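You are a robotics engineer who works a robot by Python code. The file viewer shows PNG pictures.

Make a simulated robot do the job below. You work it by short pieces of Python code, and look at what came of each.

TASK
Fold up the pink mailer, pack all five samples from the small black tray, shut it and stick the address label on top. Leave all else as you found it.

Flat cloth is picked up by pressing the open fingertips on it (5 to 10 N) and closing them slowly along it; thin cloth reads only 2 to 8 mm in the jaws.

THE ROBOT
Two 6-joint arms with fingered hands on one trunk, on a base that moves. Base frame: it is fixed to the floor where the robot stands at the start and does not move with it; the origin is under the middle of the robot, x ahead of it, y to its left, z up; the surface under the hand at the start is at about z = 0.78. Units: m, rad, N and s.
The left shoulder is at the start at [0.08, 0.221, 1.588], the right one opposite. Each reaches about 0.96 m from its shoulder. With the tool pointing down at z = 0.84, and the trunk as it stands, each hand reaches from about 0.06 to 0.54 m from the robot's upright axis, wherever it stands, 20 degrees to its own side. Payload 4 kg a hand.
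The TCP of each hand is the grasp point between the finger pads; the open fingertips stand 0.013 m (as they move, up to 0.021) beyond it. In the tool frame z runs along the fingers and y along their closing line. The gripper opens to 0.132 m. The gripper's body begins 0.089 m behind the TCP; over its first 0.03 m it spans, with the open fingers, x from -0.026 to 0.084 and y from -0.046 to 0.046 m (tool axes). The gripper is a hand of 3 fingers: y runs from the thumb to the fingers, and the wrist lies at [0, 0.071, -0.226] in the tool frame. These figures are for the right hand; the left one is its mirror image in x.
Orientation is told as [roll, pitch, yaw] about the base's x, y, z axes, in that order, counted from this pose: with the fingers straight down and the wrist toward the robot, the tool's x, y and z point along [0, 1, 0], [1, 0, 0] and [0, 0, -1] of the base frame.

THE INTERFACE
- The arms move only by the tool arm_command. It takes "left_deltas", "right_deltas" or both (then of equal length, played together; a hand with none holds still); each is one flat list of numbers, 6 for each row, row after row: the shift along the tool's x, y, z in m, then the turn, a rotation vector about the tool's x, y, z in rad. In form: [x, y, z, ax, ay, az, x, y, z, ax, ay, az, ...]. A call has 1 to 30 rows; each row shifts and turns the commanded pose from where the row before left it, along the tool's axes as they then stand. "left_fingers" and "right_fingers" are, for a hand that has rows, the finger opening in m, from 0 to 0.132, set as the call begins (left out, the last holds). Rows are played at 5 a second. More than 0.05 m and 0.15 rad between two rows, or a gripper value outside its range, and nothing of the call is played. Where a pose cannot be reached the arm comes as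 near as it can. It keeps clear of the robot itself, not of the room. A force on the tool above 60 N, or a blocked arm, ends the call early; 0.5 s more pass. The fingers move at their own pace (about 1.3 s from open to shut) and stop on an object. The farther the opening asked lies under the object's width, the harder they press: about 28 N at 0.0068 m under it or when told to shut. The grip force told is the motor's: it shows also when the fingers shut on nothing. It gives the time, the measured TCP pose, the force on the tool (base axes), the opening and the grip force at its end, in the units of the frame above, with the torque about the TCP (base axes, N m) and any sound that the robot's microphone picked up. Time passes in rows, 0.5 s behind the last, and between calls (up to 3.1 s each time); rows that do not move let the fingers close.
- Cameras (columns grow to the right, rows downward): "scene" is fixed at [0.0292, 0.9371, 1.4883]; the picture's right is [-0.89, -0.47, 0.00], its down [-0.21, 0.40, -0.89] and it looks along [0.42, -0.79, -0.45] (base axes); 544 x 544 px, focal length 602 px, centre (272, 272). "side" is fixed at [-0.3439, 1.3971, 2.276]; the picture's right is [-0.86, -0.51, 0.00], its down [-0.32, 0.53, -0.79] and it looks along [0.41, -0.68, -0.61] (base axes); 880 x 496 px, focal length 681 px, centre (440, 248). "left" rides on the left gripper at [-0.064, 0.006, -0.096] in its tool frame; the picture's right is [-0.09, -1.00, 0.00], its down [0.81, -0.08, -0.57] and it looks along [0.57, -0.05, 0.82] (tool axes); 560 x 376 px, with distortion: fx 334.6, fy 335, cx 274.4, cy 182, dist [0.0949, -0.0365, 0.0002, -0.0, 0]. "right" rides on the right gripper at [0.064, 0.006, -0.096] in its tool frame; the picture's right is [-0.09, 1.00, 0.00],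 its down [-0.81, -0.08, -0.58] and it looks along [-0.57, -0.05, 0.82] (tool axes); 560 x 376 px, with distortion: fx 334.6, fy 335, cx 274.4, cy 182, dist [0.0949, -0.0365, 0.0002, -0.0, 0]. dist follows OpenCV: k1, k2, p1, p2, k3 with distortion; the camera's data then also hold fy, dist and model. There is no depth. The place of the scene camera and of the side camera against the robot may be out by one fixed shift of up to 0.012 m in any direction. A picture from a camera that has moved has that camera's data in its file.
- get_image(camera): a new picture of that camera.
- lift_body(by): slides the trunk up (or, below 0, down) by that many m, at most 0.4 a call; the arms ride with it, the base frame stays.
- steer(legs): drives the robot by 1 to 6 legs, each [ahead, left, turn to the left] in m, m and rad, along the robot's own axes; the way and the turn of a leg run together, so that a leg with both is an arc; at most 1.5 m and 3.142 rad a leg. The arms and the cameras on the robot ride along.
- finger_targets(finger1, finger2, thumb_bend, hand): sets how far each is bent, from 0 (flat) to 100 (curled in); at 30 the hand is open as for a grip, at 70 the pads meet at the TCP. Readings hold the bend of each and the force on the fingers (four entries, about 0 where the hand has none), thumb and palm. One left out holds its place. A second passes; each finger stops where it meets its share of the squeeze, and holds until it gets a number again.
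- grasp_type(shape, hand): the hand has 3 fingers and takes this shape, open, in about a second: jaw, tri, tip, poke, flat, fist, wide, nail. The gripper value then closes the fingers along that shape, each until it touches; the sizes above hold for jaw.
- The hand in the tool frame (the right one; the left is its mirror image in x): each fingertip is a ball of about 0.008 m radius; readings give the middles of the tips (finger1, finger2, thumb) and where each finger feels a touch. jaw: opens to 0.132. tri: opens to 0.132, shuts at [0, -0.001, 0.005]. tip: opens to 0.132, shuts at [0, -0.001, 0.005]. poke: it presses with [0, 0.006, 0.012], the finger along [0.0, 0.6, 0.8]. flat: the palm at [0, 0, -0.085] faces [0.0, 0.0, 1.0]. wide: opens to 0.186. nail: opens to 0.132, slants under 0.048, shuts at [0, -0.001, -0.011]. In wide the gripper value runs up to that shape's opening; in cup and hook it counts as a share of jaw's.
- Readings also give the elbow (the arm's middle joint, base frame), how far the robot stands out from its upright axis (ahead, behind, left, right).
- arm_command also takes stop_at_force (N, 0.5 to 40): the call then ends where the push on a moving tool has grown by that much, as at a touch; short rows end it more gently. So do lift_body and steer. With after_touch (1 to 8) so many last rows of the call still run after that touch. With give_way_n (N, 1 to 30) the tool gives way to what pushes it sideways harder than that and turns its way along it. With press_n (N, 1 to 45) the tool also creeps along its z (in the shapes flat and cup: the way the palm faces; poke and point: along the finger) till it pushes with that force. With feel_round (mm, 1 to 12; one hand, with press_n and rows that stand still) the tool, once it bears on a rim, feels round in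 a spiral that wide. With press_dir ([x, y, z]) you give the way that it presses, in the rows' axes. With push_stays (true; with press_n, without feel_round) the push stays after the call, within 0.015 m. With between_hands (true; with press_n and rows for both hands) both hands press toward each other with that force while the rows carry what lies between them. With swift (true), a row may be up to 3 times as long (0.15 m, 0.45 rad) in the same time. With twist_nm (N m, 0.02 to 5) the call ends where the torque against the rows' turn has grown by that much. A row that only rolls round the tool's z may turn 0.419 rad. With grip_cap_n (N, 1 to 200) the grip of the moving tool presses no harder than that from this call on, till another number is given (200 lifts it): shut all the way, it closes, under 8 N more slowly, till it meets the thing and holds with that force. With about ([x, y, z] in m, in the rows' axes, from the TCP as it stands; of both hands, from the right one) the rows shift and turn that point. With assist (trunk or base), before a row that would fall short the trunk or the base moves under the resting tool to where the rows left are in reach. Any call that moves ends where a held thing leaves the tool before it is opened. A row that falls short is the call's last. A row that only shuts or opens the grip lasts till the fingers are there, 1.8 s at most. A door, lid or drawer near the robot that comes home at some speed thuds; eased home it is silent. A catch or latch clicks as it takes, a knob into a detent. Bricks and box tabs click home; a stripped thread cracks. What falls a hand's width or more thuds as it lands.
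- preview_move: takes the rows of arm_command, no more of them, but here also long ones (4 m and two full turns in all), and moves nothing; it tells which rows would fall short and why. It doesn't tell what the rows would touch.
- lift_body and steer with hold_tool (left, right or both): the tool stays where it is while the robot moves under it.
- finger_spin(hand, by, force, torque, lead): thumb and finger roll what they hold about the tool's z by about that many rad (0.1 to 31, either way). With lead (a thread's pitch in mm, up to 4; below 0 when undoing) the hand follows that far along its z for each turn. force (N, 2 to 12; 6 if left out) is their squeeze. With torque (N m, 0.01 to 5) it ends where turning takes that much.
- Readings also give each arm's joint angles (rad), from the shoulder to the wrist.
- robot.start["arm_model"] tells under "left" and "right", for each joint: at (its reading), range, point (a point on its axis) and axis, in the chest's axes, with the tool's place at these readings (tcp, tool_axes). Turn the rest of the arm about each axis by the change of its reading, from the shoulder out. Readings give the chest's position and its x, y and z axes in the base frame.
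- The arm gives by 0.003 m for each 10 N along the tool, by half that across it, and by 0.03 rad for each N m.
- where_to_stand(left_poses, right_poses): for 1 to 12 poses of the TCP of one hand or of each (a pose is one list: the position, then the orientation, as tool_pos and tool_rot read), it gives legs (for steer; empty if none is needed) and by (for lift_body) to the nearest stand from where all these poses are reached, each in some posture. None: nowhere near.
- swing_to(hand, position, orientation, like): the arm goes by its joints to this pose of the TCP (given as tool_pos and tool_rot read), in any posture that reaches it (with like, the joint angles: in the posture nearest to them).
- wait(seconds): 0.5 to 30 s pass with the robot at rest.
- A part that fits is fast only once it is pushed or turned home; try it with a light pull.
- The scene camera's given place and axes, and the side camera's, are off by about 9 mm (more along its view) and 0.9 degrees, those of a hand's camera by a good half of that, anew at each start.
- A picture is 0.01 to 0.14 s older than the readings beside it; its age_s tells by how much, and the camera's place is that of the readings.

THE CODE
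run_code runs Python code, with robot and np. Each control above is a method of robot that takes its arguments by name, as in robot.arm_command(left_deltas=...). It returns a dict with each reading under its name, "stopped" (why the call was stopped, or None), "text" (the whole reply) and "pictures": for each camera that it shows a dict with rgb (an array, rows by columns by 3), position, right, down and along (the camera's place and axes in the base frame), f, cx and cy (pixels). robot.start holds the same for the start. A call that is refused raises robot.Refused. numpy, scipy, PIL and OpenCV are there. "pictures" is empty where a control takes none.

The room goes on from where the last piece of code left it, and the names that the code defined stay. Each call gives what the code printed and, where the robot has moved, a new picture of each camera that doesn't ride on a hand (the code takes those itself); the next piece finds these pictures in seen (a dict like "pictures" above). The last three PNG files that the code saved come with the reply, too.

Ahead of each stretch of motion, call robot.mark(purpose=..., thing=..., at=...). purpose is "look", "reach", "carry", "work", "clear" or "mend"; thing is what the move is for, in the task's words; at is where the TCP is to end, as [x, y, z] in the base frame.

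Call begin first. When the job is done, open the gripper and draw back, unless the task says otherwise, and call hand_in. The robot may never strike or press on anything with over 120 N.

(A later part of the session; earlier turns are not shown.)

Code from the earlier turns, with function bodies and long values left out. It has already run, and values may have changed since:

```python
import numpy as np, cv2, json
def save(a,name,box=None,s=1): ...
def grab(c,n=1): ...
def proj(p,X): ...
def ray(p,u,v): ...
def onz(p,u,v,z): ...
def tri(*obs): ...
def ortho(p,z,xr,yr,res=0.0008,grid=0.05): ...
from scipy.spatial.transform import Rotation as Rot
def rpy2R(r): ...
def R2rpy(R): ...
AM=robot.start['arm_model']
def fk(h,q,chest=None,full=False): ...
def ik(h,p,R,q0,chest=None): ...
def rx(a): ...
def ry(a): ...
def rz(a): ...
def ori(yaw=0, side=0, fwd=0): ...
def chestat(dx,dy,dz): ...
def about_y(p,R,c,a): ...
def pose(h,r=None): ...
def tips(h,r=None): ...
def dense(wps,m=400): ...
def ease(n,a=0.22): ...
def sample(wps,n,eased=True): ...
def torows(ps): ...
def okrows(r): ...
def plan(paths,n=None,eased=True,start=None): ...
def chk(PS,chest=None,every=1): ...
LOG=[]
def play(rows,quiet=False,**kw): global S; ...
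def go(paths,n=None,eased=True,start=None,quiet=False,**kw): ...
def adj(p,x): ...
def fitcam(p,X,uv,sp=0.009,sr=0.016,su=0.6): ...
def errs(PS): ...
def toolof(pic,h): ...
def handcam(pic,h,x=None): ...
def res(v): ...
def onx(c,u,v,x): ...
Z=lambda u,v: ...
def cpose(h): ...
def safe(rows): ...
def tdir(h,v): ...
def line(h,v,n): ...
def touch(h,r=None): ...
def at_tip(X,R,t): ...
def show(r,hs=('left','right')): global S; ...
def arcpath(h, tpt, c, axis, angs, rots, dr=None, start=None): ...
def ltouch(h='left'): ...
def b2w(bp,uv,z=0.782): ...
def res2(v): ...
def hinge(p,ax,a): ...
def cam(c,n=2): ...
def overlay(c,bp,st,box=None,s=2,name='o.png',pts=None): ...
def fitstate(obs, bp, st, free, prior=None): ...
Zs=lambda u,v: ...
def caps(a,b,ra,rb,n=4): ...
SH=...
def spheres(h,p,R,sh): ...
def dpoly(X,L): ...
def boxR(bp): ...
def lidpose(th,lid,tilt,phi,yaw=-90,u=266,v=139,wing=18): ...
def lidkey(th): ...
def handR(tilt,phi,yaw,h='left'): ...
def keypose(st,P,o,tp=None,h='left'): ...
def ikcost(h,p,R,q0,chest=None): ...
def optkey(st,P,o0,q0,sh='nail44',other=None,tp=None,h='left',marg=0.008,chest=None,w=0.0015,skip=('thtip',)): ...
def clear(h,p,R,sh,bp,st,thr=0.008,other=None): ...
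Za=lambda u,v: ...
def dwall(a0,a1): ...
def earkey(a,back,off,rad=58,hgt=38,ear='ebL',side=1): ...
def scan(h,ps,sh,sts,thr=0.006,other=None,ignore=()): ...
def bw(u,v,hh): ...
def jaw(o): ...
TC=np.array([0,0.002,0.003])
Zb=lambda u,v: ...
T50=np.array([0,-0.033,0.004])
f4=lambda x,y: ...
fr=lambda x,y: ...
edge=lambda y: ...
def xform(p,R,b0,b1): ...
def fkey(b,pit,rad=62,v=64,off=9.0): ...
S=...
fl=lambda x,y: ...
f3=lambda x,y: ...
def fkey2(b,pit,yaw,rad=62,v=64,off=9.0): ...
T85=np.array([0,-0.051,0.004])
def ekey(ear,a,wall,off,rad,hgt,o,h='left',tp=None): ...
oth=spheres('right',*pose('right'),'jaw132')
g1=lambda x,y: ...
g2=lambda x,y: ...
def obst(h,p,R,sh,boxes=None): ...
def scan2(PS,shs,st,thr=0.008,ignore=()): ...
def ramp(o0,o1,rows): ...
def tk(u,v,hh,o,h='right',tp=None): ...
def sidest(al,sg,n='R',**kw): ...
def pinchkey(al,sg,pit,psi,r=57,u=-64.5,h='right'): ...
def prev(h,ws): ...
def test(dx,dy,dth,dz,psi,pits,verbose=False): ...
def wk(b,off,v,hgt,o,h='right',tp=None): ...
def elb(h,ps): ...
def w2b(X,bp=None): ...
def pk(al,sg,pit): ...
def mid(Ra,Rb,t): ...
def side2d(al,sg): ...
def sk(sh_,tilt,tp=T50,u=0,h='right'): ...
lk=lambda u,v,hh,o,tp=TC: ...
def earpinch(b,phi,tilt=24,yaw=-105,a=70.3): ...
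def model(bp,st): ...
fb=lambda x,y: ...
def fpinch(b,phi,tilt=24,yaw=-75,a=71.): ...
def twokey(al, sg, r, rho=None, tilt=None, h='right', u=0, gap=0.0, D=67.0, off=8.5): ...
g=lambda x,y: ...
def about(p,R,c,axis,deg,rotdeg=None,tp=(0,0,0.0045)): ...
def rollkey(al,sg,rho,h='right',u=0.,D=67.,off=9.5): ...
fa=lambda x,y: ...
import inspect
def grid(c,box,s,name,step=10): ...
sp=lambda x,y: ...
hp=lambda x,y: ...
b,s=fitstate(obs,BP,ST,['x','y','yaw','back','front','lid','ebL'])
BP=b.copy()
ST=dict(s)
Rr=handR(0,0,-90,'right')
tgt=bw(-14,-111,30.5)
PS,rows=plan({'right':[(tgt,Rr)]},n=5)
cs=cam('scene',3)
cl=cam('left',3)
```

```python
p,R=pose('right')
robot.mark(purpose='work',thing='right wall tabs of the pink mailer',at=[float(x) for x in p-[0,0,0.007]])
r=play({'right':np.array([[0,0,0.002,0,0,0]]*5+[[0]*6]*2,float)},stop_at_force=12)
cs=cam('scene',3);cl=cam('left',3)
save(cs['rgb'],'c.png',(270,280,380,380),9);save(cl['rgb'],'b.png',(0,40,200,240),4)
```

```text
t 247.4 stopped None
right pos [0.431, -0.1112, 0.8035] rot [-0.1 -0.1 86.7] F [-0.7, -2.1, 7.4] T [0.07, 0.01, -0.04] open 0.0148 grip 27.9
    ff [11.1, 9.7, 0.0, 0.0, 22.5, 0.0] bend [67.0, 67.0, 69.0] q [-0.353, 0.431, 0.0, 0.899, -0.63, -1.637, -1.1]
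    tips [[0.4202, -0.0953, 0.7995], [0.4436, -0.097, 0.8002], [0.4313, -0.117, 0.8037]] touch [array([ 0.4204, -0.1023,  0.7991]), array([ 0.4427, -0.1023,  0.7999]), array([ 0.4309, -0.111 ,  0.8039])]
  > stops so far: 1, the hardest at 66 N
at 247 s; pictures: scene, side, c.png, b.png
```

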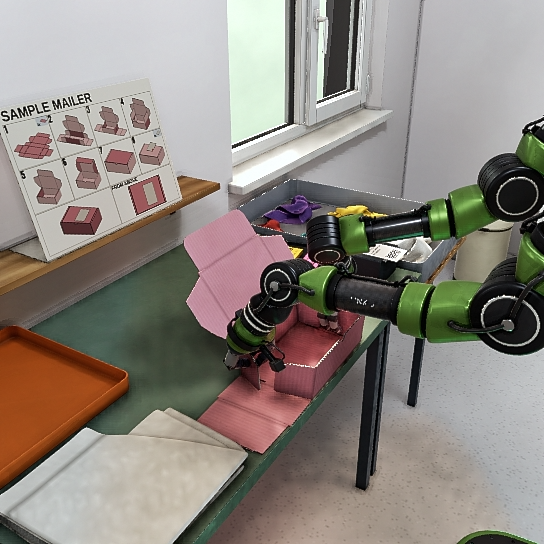

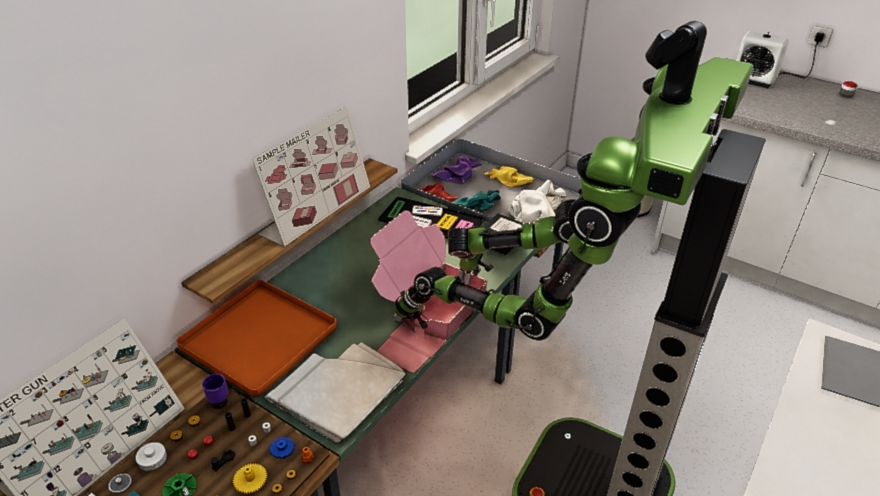

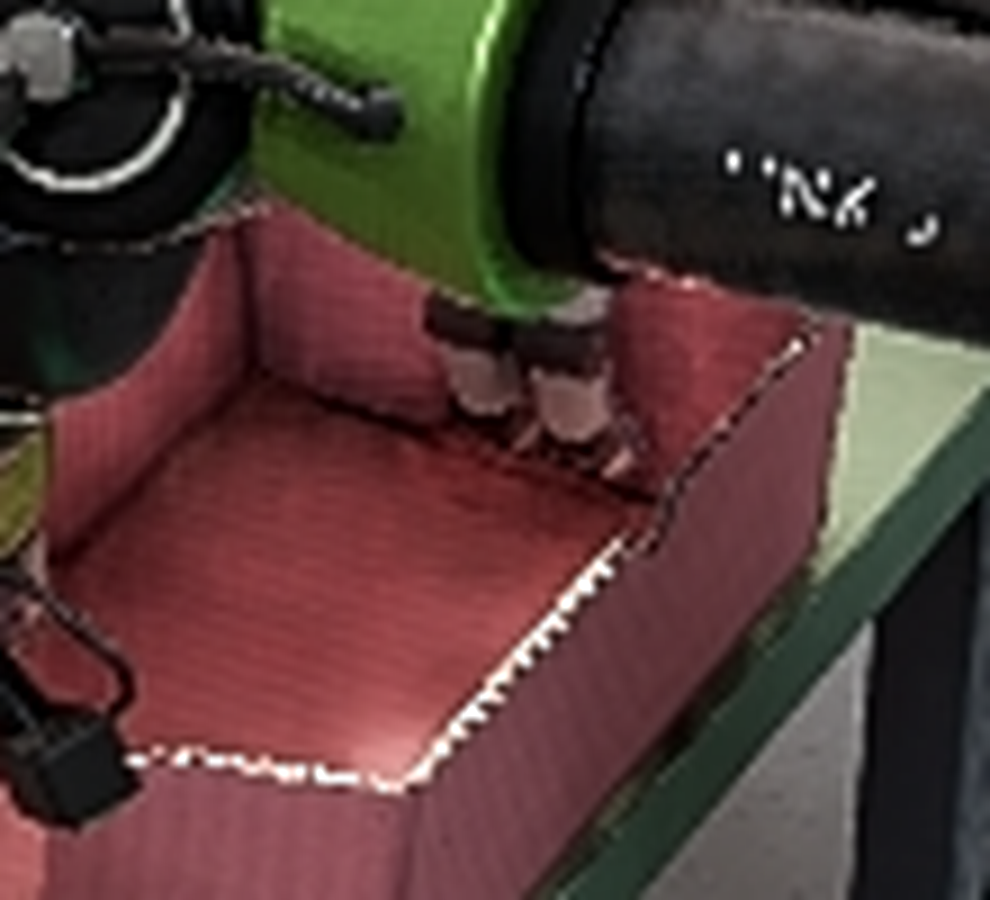

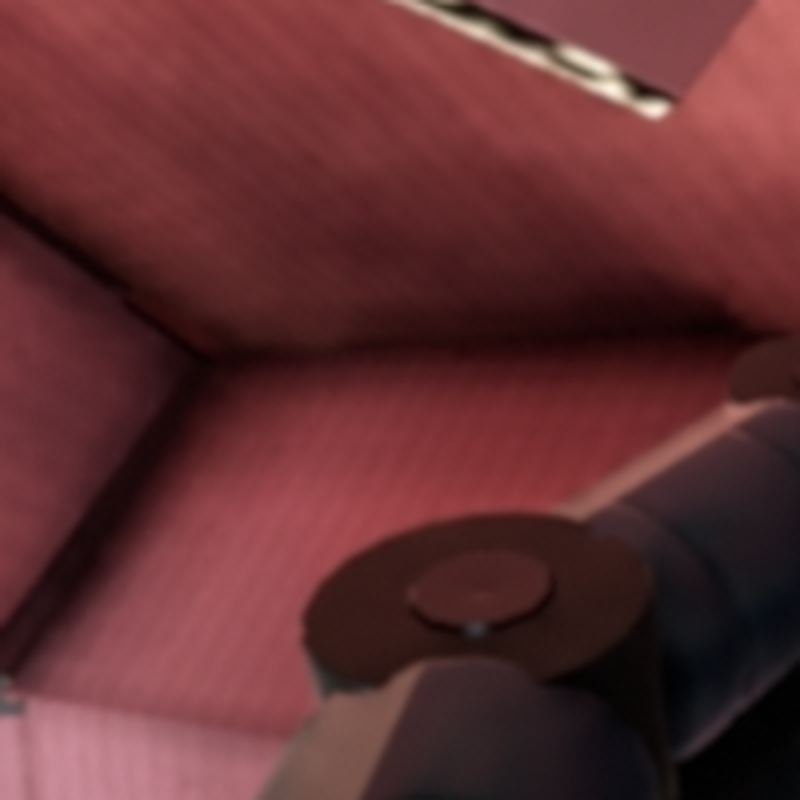

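```python
cs=cam('scene',3);cl=cam('left',3);cr=cam('right',3)
save(cs['rgb'],'a.png',(180,280,400,470),5);save(cl['rgb'],'b.png',None,2);save(cr['rgb'],'c.png',None,2)
```

```text
at 247 s; pictures: a.png, b.png, c.png
```

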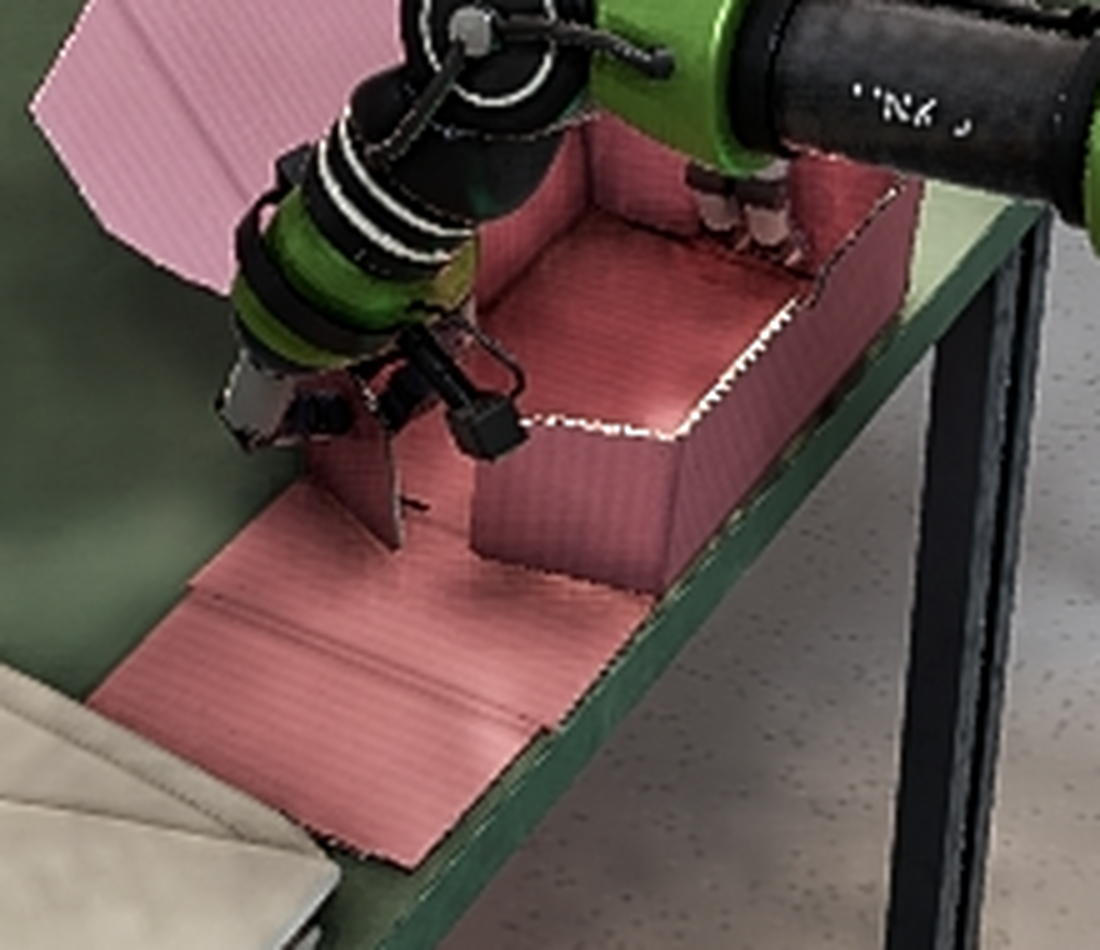

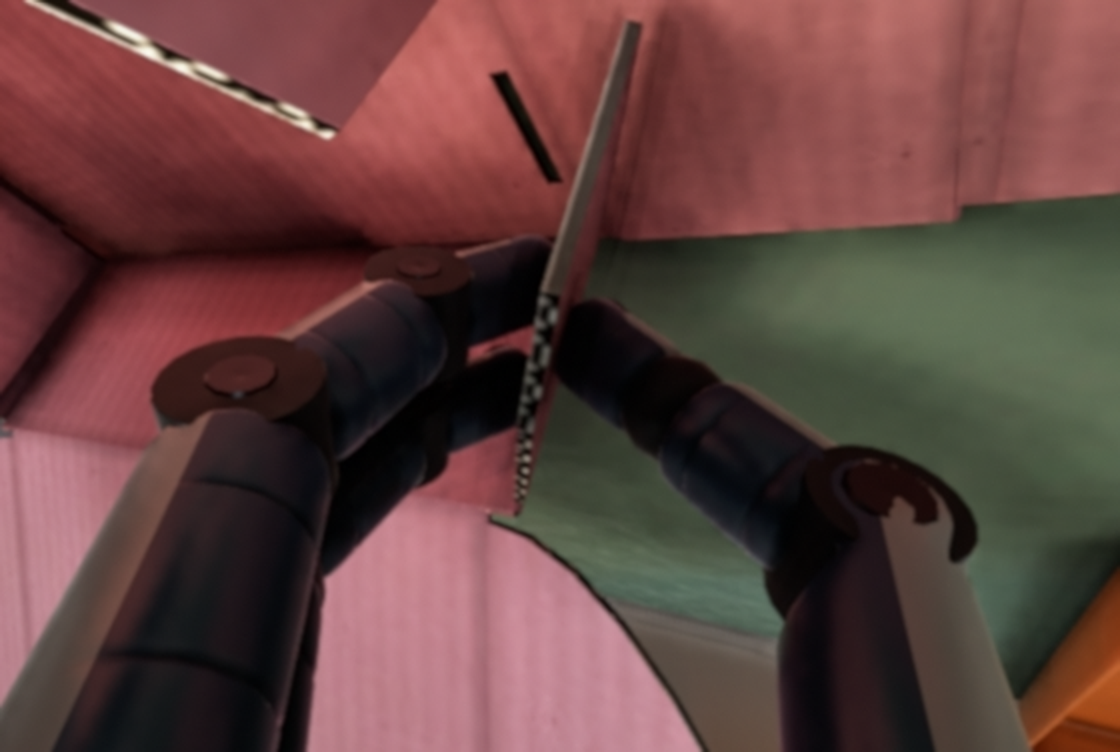

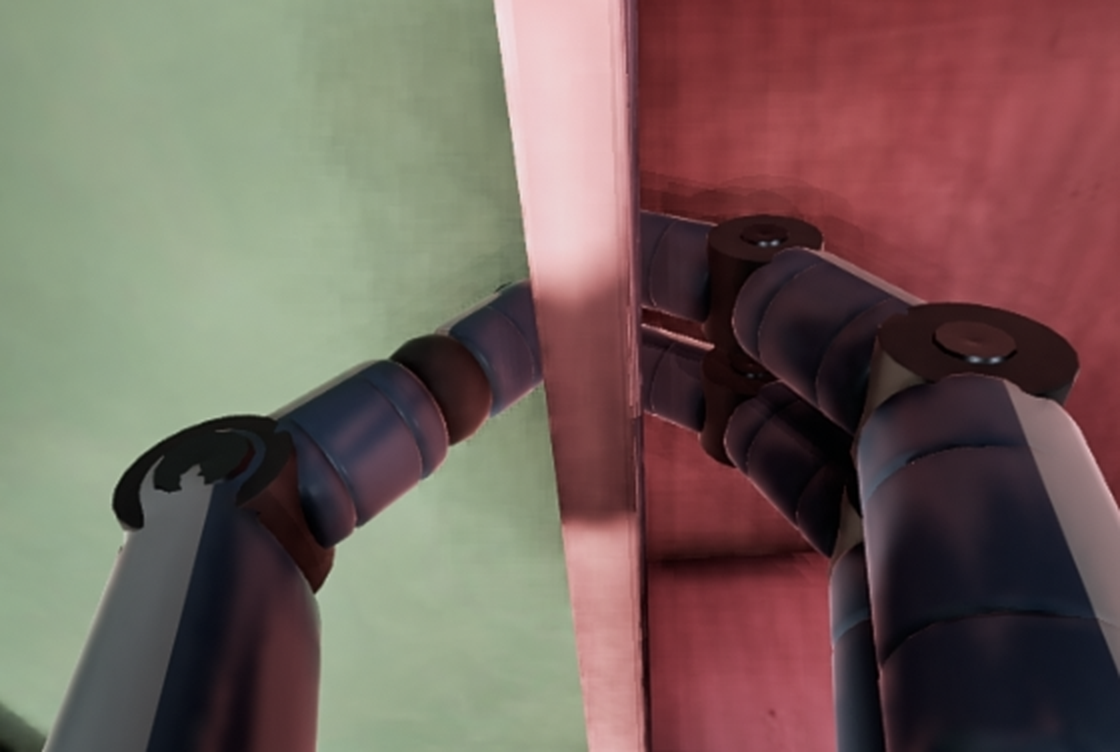

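```python
obs=[(cs,('outL',79.5,198),sp(188,586)),(cs,('outL',-79.5,198),sp(555,735)),(cs,('inL',-71.5,280),sp(412,868)),(cs,('front',-155.7,116),sp(680,437)),(cs,('outL',-79.5,119),sp(655,603)),(cs,('wingL',275,177.4),sp(30,110)),
 (cl,('outL',79.5,198),hp(957,220)),(cl,('floor',53,112.5),hp(555,181)),(cl,('floor',25,112.5),hp(498,73)),(cl,('lid',156,108),hp(488,515)),(cl,('ebL',85,189),hp(633,22))]
BP,ST=fitstate(obs,BP,ST,['x','y','yaw','back','front','lid','ebL'])
for t in touch('right',S): print(np.round(w2b(t,BP),1))
for z in (0.862,0.865):
  print(z,[np.round(w2b(onz(cr,hp(*q),z),BP),1).tolist() for q in [(493,0),(585,750),(637,0),(650,750)]])
TT=np.array([0,-0.009,0.004])
oth=spheres('right',*pose('right'),'jaw0')
for o in [(45,0,-90),(50,0,-105),(50,0,-115),(55,0,-110),(60,0,-100),(60,0,-110),(50,10,-110),(50,-10,-110),(55,15,-100)]:
  for u in (40,55):
    k=tk(u,-114,92,o,'left',TT)
    print(o,u,clear('left',*k,'jaw0',BP,ST,thr=0.012,other=oth),elb('left',[k]))
```

```text
bp [0.4575 0.005 ] -2.16 {'back': np.float64(86.3), 'lid': np.float64(-33.7), 'wingL': np.float64(3.2), 'ebL': np.float64(61.9), 'flap': np.float64(-5.2), 'ebR': 90.0, 'front': np.float64(81.5), 'efL': 70, 'efR': 90.0, 'outR': 90, 'spR': 90, 'inR': 90, 'tip': 0.0} res [-1.7, -0.9, -0.8, -2.4, 0.3, -1.6, 0.6, -1.3, -0.8, -1.0, -0.4, -0.8, -2.5, -1.9, 0.3, -4.2, 3.3, 1.8, 2.1, -5.3, -0.1, 0.6]
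[ -33.1 -108.6   19.1]
[ -10.8 -107.8   19.9]
[ -22.2 -116.9   23.9]
Traceback (most recent call last):
  File "code139", line 6, in <module>
    print(z,[np.round(w2b(onz(cr,hp(*q),z),BP),1).tolist() for q in [(493,0),(585,750),(637,0),(650,750)]])
                          ~~~^^^^^^^^^^^^^
TypeError: onz() missing 1 required positional argument: 'z'
at 247 s; pictures: none, as the robot has not moved
```

```python
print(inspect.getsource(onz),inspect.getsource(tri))
for z in (0.862,0.865):
  print(z,[np.round(w2b(onz(cr,*hp(*q),z),BP),1).tolist() for q in [(493,0),(585,750),(637,0),(650,750)]])
TT=np.array([0,-0.009,0.004])
oth=spheres('right',*pose('right'),'jaw0')
for o in [(45,0,-90),(50,0,-105),(50,0,-115),(55,0,-110),(60,0,-100),(60,0,-110),(50,10,-110),(50,-10,-110),(55,15,-100)]:
  for u in (40,55):
    k=tk(u,-112,92,o,'left',TT)
    print(o,u,clear('left',*k,'jaw0',BP,ST,thr=0.012,other=oth),elb('left',[k]))
```

```text
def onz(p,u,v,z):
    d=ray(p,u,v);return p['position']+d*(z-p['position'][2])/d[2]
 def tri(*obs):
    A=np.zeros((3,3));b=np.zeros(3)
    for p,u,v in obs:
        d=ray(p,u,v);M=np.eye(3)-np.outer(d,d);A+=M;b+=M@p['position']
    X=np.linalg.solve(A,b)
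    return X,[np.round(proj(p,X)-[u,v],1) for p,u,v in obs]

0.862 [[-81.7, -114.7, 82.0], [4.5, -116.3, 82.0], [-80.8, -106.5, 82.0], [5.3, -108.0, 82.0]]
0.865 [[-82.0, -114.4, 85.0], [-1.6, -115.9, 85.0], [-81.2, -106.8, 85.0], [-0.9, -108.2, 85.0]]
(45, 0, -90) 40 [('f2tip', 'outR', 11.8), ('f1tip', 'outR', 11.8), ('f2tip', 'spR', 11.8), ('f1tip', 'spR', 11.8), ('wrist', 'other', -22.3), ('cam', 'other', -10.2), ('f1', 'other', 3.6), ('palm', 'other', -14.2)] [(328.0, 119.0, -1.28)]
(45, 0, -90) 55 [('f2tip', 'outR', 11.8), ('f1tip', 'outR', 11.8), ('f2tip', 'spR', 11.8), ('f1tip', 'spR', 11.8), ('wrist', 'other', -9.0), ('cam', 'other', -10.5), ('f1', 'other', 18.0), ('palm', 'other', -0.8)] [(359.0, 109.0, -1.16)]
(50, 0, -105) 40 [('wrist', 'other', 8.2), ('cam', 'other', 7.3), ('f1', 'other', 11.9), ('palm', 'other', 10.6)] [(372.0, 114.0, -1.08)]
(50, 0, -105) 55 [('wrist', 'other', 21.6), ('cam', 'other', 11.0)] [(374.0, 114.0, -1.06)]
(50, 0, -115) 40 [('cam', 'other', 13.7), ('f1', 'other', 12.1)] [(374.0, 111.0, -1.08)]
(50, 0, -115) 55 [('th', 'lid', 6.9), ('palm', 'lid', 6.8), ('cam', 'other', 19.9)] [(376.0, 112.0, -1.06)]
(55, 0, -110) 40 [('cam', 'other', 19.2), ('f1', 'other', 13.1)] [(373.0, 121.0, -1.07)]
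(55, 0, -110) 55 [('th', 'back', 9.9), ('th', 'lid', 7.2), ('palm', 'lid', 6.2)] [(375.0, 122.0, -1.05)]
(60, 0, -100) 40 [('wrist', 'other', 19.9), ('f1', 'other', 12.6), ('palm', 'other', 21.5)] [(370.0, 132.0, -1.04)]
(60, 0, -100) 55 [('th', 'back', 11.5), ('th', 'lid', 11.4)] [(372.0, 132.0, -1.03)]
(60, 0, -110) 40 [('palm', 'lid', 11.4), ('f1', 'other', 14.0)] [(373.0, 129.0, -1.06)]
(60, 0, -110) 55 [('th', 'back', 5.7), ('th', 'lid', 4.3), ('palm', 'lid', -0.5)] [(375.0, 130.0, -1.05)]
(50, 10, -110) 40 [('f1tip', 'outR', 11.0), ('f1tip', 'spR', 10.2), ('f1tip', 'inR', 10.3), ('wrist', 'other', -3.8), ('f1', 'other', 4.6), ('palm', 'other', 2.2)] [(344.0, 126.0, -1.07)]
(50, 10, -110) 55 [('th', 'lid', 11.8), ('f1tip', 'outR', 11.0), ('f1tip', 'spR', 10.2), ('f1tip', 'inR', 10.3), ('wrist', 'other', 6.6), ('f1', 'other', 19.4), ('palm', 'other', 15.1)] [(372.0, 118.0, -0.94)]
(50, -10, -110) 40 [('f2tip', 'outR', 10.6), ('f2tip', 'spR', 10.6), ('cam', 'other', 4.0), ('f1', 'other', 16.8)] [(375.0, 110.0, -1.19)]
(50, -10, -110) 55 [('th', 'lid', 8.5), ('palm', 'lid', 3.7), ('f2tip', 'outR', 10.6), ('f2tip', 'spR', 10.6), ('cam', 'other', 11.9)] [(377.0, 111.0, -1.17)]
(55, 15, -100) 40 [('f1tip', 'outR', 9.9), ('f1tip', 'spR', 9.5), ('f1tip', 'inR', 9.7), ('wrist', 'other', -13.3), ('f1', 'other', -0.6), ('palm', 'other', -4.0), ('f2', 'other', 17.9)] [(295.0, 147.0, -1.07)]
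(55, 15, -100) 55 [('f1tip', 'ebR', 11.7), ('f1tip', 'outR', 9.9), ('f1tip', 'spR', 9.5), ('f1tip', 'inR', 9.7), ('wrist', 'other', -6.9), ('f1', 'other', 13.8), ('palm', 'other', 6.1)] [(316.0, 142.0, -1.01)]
at 247 s; pictures: none, as the robot has not moved
```

```python
o=(55,0,-106)
pL,RL=pose('left')
kA=tk(48,-111,106,o,'left',TT)
w1=(pL+np.array([-0.002,0.004,0.042]),RL)
w2=(bw(52,60,125),mid(RL,kA[1],0.5))
w3=tk(48,-70,122,o,'left',TT)
PS,rows=plan({'left':[w1,w2,w3,kA]},n=16)
print(len(rows['left']))
scan2(PS,{'left':lambda i:jaw(0.022 if i<6 else 0.0),'right':'jaw0'},ST,thr=0.008)
print(safe(rows));print([round(float(p[2]),3) for p,_ in PS['left']])
```

```text
16
  near: {('l', 'f1tip', 'ebL'): (6.6, 1), ('l', 'f2tip', 'ebL'): (4.9, 1), ('l', 'thtip', 'ebL'): (0.5, 0), ('l', 'cam', 'other'): (6.5, 16), ('l', 'f1', 'other'): (16.1, 15)}
preview: left hand would fall short: row 14, 15, 16 (row 14: the arm is stretched; short by 0.017 m and 0.0 rad; the last pose is in reach with the trunk moved by -0.2 m; with assist the robot looks for a place from which the rows are in reach)
left fingertips at the last pose, as now bent (base frame): [[0.487, -0.113, 0.895], [0.51, -0.121, 0.898], [0.501, -0.108, 0.886]]
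False
[0.84, 0.85, 0.868, 0.883, 0.891, 0.896, 0.9, 0.903, 0.905, 0.907, 0.909, 0.91, 0.911, 0.912, 0.907, 0.899, 0.896]
at 247 s; pictures: scene, side
```

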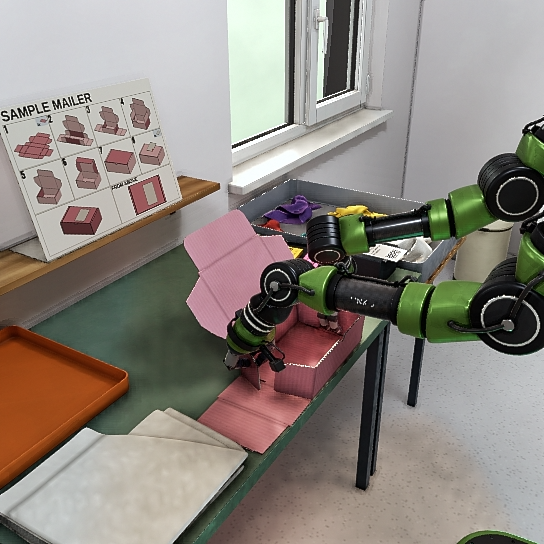

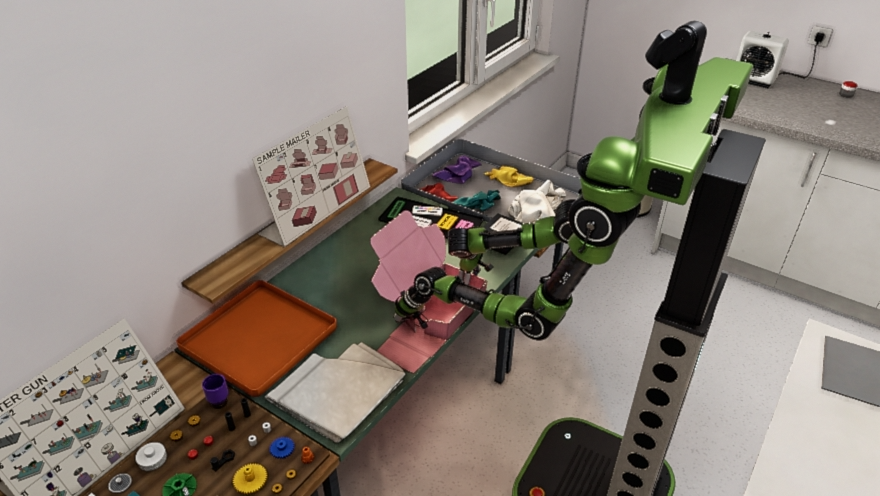

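```python
res=[]
q0=S['left_joint angles']
for tilt in (50,55,60,65,70):
 for yaw in (-80,-90,-97,-104):
  for phi in (-10,0,10):
   for u in (40,50,60):
    k=tk(u,-111,88,(tilt,phi,yaw),'left',TT)
    q,e=ik('left',*k,q0)
    c=[x for x in clear('left',*k,'jaw0',BP,ST,thr=0.015,other=oth) if not (x[0].startswith('th') and x[1] in('outR','spR','inR','ebR')) and not (x[0].endswith('tip') and x[1] in('outR','spR','inR','ebR'))]
    m=min([x[2] for x in c]+[25])
    res.append((m,round(e*1000,1),round(q[3],2),tilt,phi,yaw,u,[x for x in c if x[2]==m]))
res=[r for r in res if r[1]<1 ]
res.sort(key=lambda r:-r[0])
for r in res[:15]: print(r)
print(AM['left']['range'])
```

```text
(17.0, np.float64(0.0), np.float64(0.53), 70, 0, -80, 50, [('f1', 'other', 17.0)])
(16.3, np.float64(0.6), np.float64(0.21), 65, -10, -80, 40, [('cam', 'other', 16.3), ('f1', 'other', 16.3)])
(12.9, np.float64(0.0), np.float64(0.4), 70, 10, -90, 50, [('f1', 'other', 12.9)])
(10.8, np.float64(0.0), np.float64(0.45), 65, 10, -90, 60, [('th', 'back', 10.8), ('th', 'lid', 10.8)])
(10.5, np.float64(0.6), np.float64(0.21), 65, 0, -90, 40, [('f1', 'other', 10.5)])
(10.4, np.float64(0.0), np.float64(0.33), 70, 0, -80, 60, [('f2tip', 'wingR', 10.4)])
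(9.1, np.float64(0.0), np.float64(0.67), 70, 10, -80, 60, [('wrist', 'other', 9.1)])
(9.0, np.float64(0.0), np.float64(0.48), 65, 0, -80, 60, [('wrist', 'other', 9.0)])
(7.7, np.float64(0.0), np.float64(0.59), 65, 10, -90, 50, [('wrist', 'other', 7.7)])
(7.3, np.float64(0.0), np.float64(0.75), 70, 10, -80, 50, [('f1', 'other', 7.3)])
(7.1, np.float64(0.0), np.float64(0.64), 70, 0, -80, 40, [('f1', 'other', 7.1)])
(6.6, np.float64(0.0), np.float64(0.31), 60, -10, -80, 40, [('cam', 'other', 6.6)])
(5.3, np.float64(0.0), np.float64(0.46), 60, 10, -97, 50, [('wrist', 'other', 5.3)])
(5.1, np.float64(0.0), np.float64(0.61), 65, 0, -80, 50, [('wrist', 'other', 5.1)])
(4.8, np.float64(0.0), np.float64(0.44), 60, 0, -90, 40, [('wrist', 'other', 4.8)])
[[-1.8675, 1.8675], [-1.15192, 2.16421], [0.0, 0.0], [0.03491, 2.56563], [-2.86234, 2.86234], [-2.00713, 2.00713], [-3.00197, 3.00197]]
at 247 s; pictures: none, as the robot has not moved
```

```python
print(SH['jaw0']['th'],SH['jaw50']['th'],SH['jaw85']['th'])
res=[]
for shn,tp in (('jaw50',T50),('jaw85',T85)):
 for tilt in (55,60,65,70):
  for yaw in (-75,-82,-90,-97):
   for phi in (-10,0,10):
    for u in (42,50,58):
     k=tk(u,-111,88,(tilt,phi,yaw),'left',tp)
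     q,e=ik('left',*k,q0)
     if e>0.0005 or q[3]<0.4: continue
     c=[x for x in clear('left',*k,shn,BP,ST,thr=0.015,other=oth) if not (x[0].startswith('th') and x[1] in('outR','spR','inR','ebR'))]
     m=min([x[2] for x in c]+[25])
     res.append((m,shn,float(round(q[3],2)),tilt,phi,yaw,u,[x for x in c if x[2]==m]))
res.sort(key=lambda r:-r[0])
for r in res[:15]: print(r)
```

```text
[(0.002, 0.0), (-0.012, -0.016), (-0.033, -0.044), (-0.037, -0.092)] [(-0.033, 0.004), (-0.041, -0.015), (-0.054, -0.045), (-0.037, -0.092)] [(-0.051, 0.004), (-0.056, -0.017), (-0.058, -0.047), (-0.037, -0.092)]
(11.5, 'jaw50', 0.54, 70, 0, -82, 58, [('cam', 'other', 11.5)])
(8.4, 'jaw50', 0.63, 70, 0, -82, 50, [('f1', 'other', 8.4)])
(4.3, 'jaw50', 0.45, 65, 10, -97, 58, [('f1', 'other', 4.3)])
(4.3, 'jaw50', 0.74, 70, 0, -75, 58, [('cam', 'other', 4.3)])
(3.3, 'jaw50', 0.58, 70, 10, -90, 58, [('f1', 'other', 3.3)])
(3.2, 'jaw50', 0.52, 65, 0, -90, 42, [('f1', 'other', 3.2)])
(3.0, 'jaw50', 0.69, 65, 10, -90, 58, [('f1', 'other', 3.0)])
(2.5, 'jaw50', 0.59, 60, 10, -97, 58, [('wrist', 'other', 2.5)])
(2.1, 'jaw85', 0.5, 70, 10, -97, 58, [('f1', 'other', 2.1)])
(1.4, 'jaw50', 0.6, 65, 0, -82, 58, [('cam', 'other', 1.4)])
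(1.1, 'jaw50', 0.8, 70, 0, -75, 50, [('palm', 'other', 1.1)])
(0.6, 'jaw50', 0.71, 70, 0, -82, 42, [('f1', 'other', 0.6)])
(0.6, 'jaw50', 0.79, 70, 10, -82, 58, [('f1', 'other', 0.6)])
(0.5, 'jaw85', 0.63, 65, 10, -97, 58, [('palm', 'other', 0.5)])
(0.3, 'jaw85', 0.57, 70, 0, -90, 42, [('cam', 'other', 0.3)])
at 247 s; pictures: none, as the robot has not moved
```

```python
o=(68,0,-82)
pL,RL=pose('left')
kA=tk(50,-109,108,o,'left',TC)
w1=(pL+np.array([-0.003,0.002,0.040]),RL)
w2=(bw(46,60,128),mid(RL,kA[1],0.55))
w3=tk(48,-65,124,o,'left',TC)
PS,rows=plan({'left':[w1,w2,w3,kA]},n=16)
scan2(PS,{'left':lambda i:jaw(0.022 if i<6 else 0.0),'right':'jaw0'},ST,thr=0.008)
kB=tk(50,-109,86,o,'left',TC)
print(prev('left',[w1,w2,w3,kA,kB])[:200]);print(clear('left',*kB,'jaw0',BP,ST,thr=0.012,other=oth))
if safe(rows):
    robot.mark(purpose='reach',thing='top of the right wall of the pink mailer',at=[float(x) for x in kA[0]])
    r=play({'left':np.vstack([np.zeros((1,6)),rows['left'][:5]])},left_fingers=0.022,quiet=True)
    print(r['stopped'],r['left_contact_force'],r['left_opening'])
    if not r['stopped']: r=play({'left':rows['left'][5:]},left_fingers=0.0,grip_cap_n=28)
    show(S,('right',))
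    cl=cam('left',2);save(cl['rgb'],'b.png',None,2)
    print([np.round(w2b(t,BP),1).tolist() for t in tips('left')])
```

```text
near: {('l', 'f1tip', 'ebL'): (7.4, 1), ('l', 'f2tip', 'ebL'): (5.7, 1), ('l', 'thtip', 'ebL'): (0.5, 0), ('l', 'f1', 'other'): (17.7, 16)}
every row is in reach
left fingertips at the last pose, as now bent (base frame): [[0.492, -0.111, 0.866], [0.516, -0.109, 0.87], [0.503, -0.103, 0.855]]
[('f1tip', 'ebR', 1.0), ('f2tip', 'ebR', 3.1), ('thtip', 'ebR', 4.4), ('f1tip', 'outR', 1.4), ('f2tip', 'outR', 4.2), ('thtip', 'outR', 5.6), ('th', 'spR', 9.7), ('thtip', 'spR', 0.5), ('f1', 'spR', 11.5), ('f2tip', 'spR', -0.8), ('f1tip', 'spR', -2.3), ('th', 'inR', 9.7), ('thtip', 'inR', 0.5), ('f1', 'inR', 11.5), ('f2tip', 'inR', -0.8), ('f1tip', 'inR', -2.3), ('wrist', 'other', 20.8), ('f1', 'other', 18.3)]
None [-0.4, -0.8, -0.4] 0.0227
t 253.5 stopped None
left pos [0.5026, -0.102, 0.8866] rot [ -0.5 -68.  -83.5] F [-1.3, -0.6, -0.9] T [0.01, -0.02, -0.02] open 0.0003 grip 27.5
    ff [0.0, 0.0, 0.0, 0.0, 0.1, 0.1] bend [73.0, 73.0, 74.0] q [-0.265, 0.585, 0.0, 0.667, 0.508, -1.121, -1.4]
    tips [[0.4908, -0.1057, 0.8861], [0.5142, -0.1048, 0.8865], [0.5028, -0.1029, 0.8864]] touch None
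  > stops so far: 1, the hardest at 66 N
t 253.5 stopped None
right pos [0.4315, -0.1108, 0.8024] rot [ 0.1 -0.1 86.9] F [-0.6, 2.2, 6.3] T [0.0, 0.0, -0.03] open 0.0141 grip 27.9
    ff [11.1, 10.2, 0.1, 0.0, 19.4, 0.0] bend [68.0, 67.0, 69.0] q [-0.354, 0.429, 0.0, 0.901, -0.63, -1.635, -1.1]
    tips [[0.4204, -0.0961, 0.7996], [0.4437, -0.0973, 0.7993], [0.4307, -0.1172, 0.8014]] touch [array([ 0.4201, -0.102 ,  0.7991]), array([ 0.4438, -0.1036,  0.7991]), array([ 0.4308, -0.1118,  0.8015])]
  > stops so far: 1, the hardest at 66 N
[[37.4, -109.4, 106.1], [60.7, -107.6, 106.5], [49.3, -106.1, 106.4]]
at 254 s; pictures: scene, side, b.png
```

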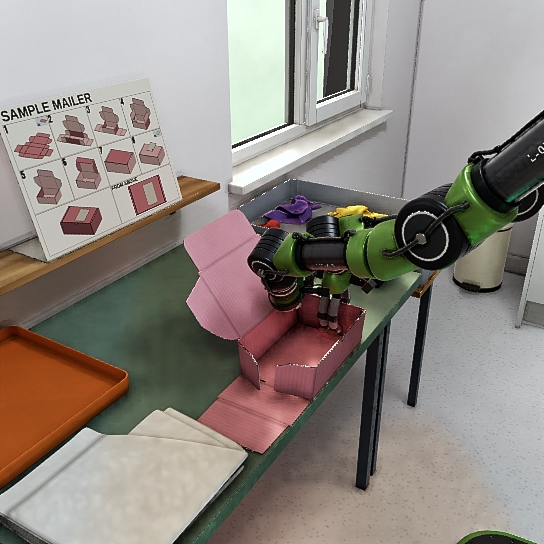

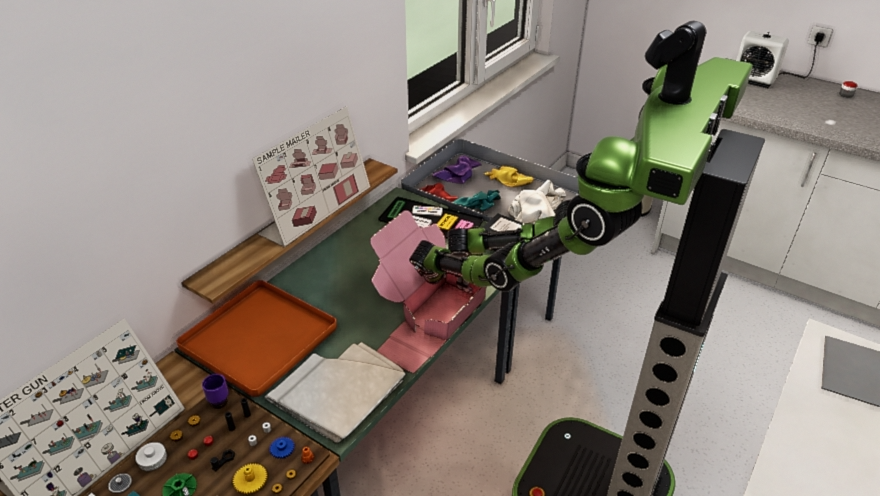

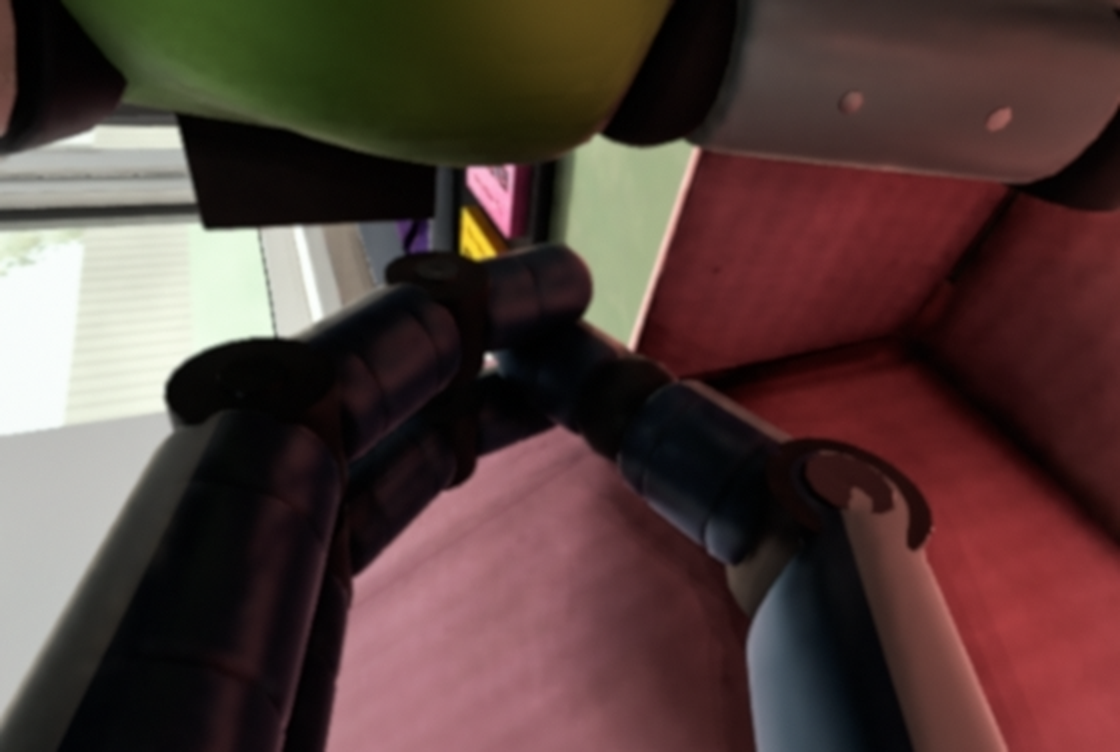

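```python
pL,RL=pose('left')
d=bw(0,-2.5,0)-bw(0,0,0)
robot.mark(purpose='work',thing='right wall tabs of the pink mailer',at=[float(x) for x in pL+d+[0,0,-0.022]])
r=play({'right':np.zeros((1,6))},grip_cap_n=9,quiet=True)
print(r['right_grip_force'],r['right_opening'],r['right_contact_force'])
PS,rows=plan({'left':[(pL+d+[0,0,-0.008],RL),(pL+d+[0,0,-0.028],RL)]},n=8,eased=False)
r=play(rows,stop_at_force=18)
show(S,('right',))
print([np.round(w2b(t,BP),1).tolist() for t in tips('left')])
cl=cam('left',2);save(cl['rgb'],'b.png',None,2)
```

```text
9.9 0.0144 [1.4, 2.1, 4.5]
t 256.7 stopped stopped in row 8 (left hand): the force on the tool changed by as much as was asked; the commanded pose now lies on the row's line, as far along as the tool got
left pos [0.5062, -0.1066, 0.8695] rot [  0.1 -68.4 -84.1] F [-1.7, 1.2, 4.4] T [-0.02, -0.02, 0.04] open 0.0003 grip 28.3
    ff [0.0, 0.0, 0.0, 0.0, 0.0, 0.1] bend [73.0, 73.0, 75.0] q [-0.269, 0.667, 0.0, 0.457, 0.552, -1.005, -1.477]
    tips [[0.4951, -0.1114, 0.8697], [0.5178, -0.1094, 0.8694], [0.5058, -0.1074, 0.873]] touch None
  > stops so far: 1, the hardest at 66 N
  > stopped in row 8 (left hand): the force on the tool changed by as much as was asked; the commanded pose now lies on the row's line, as far along as the tool got
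t 256.7 stopped stopped in row 8 (left hand): the force on the tool changed by as much as was asked; the commanded pose now lies on the row's line, as far along as the tool got
right pos [0.4327, -0.1114, 0.8024] rot [ 0.2  0.  86.9] F [-1.5, 0.5, 1.8] T [0.01, -0.01, 0.02] open 0.0121 grip 9.2
    ff [3.0, 2.5, 0.0, 0.1, 5.9, 0.0] bend [68.0, 68.0, 69.0] q [-0.354, 0.436, 0.0, 0.887, -0.63, -1.634, -1.098]
    tips [[0.421, -0.0977, 0.7999], [0.4446, -0.0998, 0.7995], [0.432, -0.1201, 0.7994]] touch [array([ 0.4227, -0.1028,  0.7997]), array([ 0.4458, -0.1051,  0.7994]), array([ 0.433 , -0.1132,  0.7995])]
  > stops so far: 1, the hardest at 66 N
  > stopped in row 8 (left hand): the force on the tool changed by as much as was asked; the commanded pose now lies on the row's line, as far along as the tool got
[[42.0, -114.9, 89.7], [64.5, -112.0, 89.4], [52.5, -110.5, 93.0]]
at 257 s; pictures: scene, side, b.png
```

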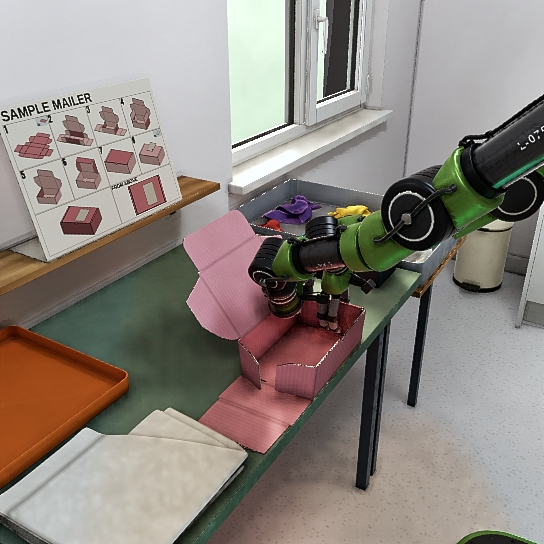

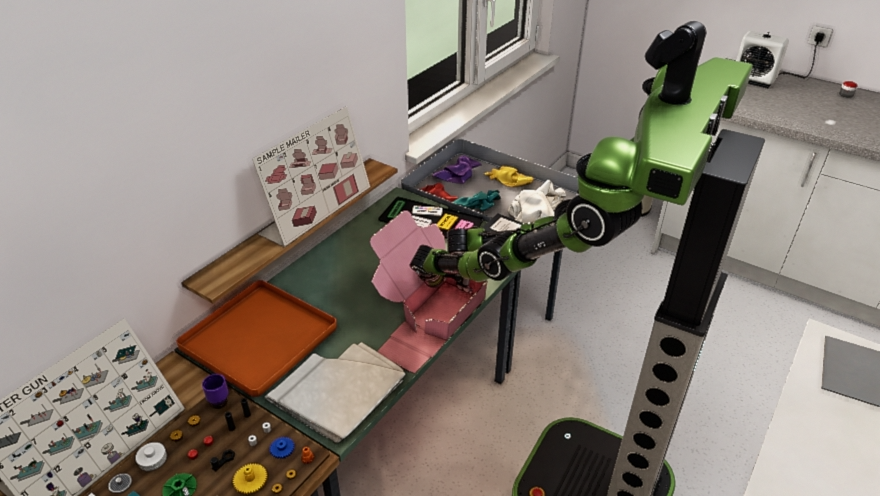

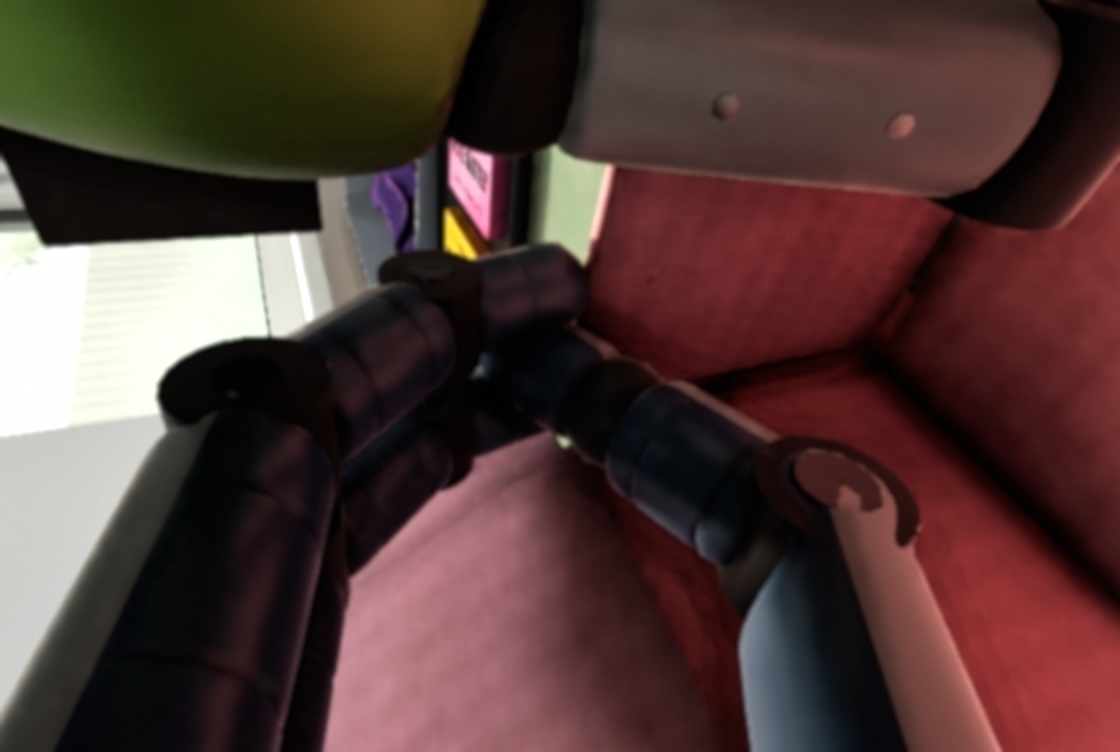

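```python
print(S['text'][-500:])
cl=cam('left',6);cr=cam('right',3);cs=cam('scene',4)
def enh(a,g=2.0): return np.clip(255*(a/255.)**(1/g),0,255).astype(np.uint8)
save(enh(cl['rgb']),'a.png',(380,70,540,230),6);save(cr['rgb'],'b.png',None,2);save(enh(cs['rgb'],1.5),'c.png',(280,285,380,375),10)
```

```text
low a turn about the tool's z of: [1.047, 0.0]
trunk travel left (down, up): [-0.726, 0.114]
robot x, y, heading: [-0.1303, -0.0034, 0.004]
stands out: [0.66, 0.29, 0.309, 0.313]
chest position: [-0.1252, 0.0, 1.4733]
chest axes: [[1.0, 0.0041, -0.0023], [-0.0041, 1.0, -0.0003], [0.0023, 0.0003, 1.0]]
stops so far: 1, the hardest at 66 N
stopped in row 8 (left hand): the force on the tool changed by as much as was asked; the commanded pose now lies on the row's line, as far along as the tool got
at 257 s; pictures: a.png, b.png, c.png
```

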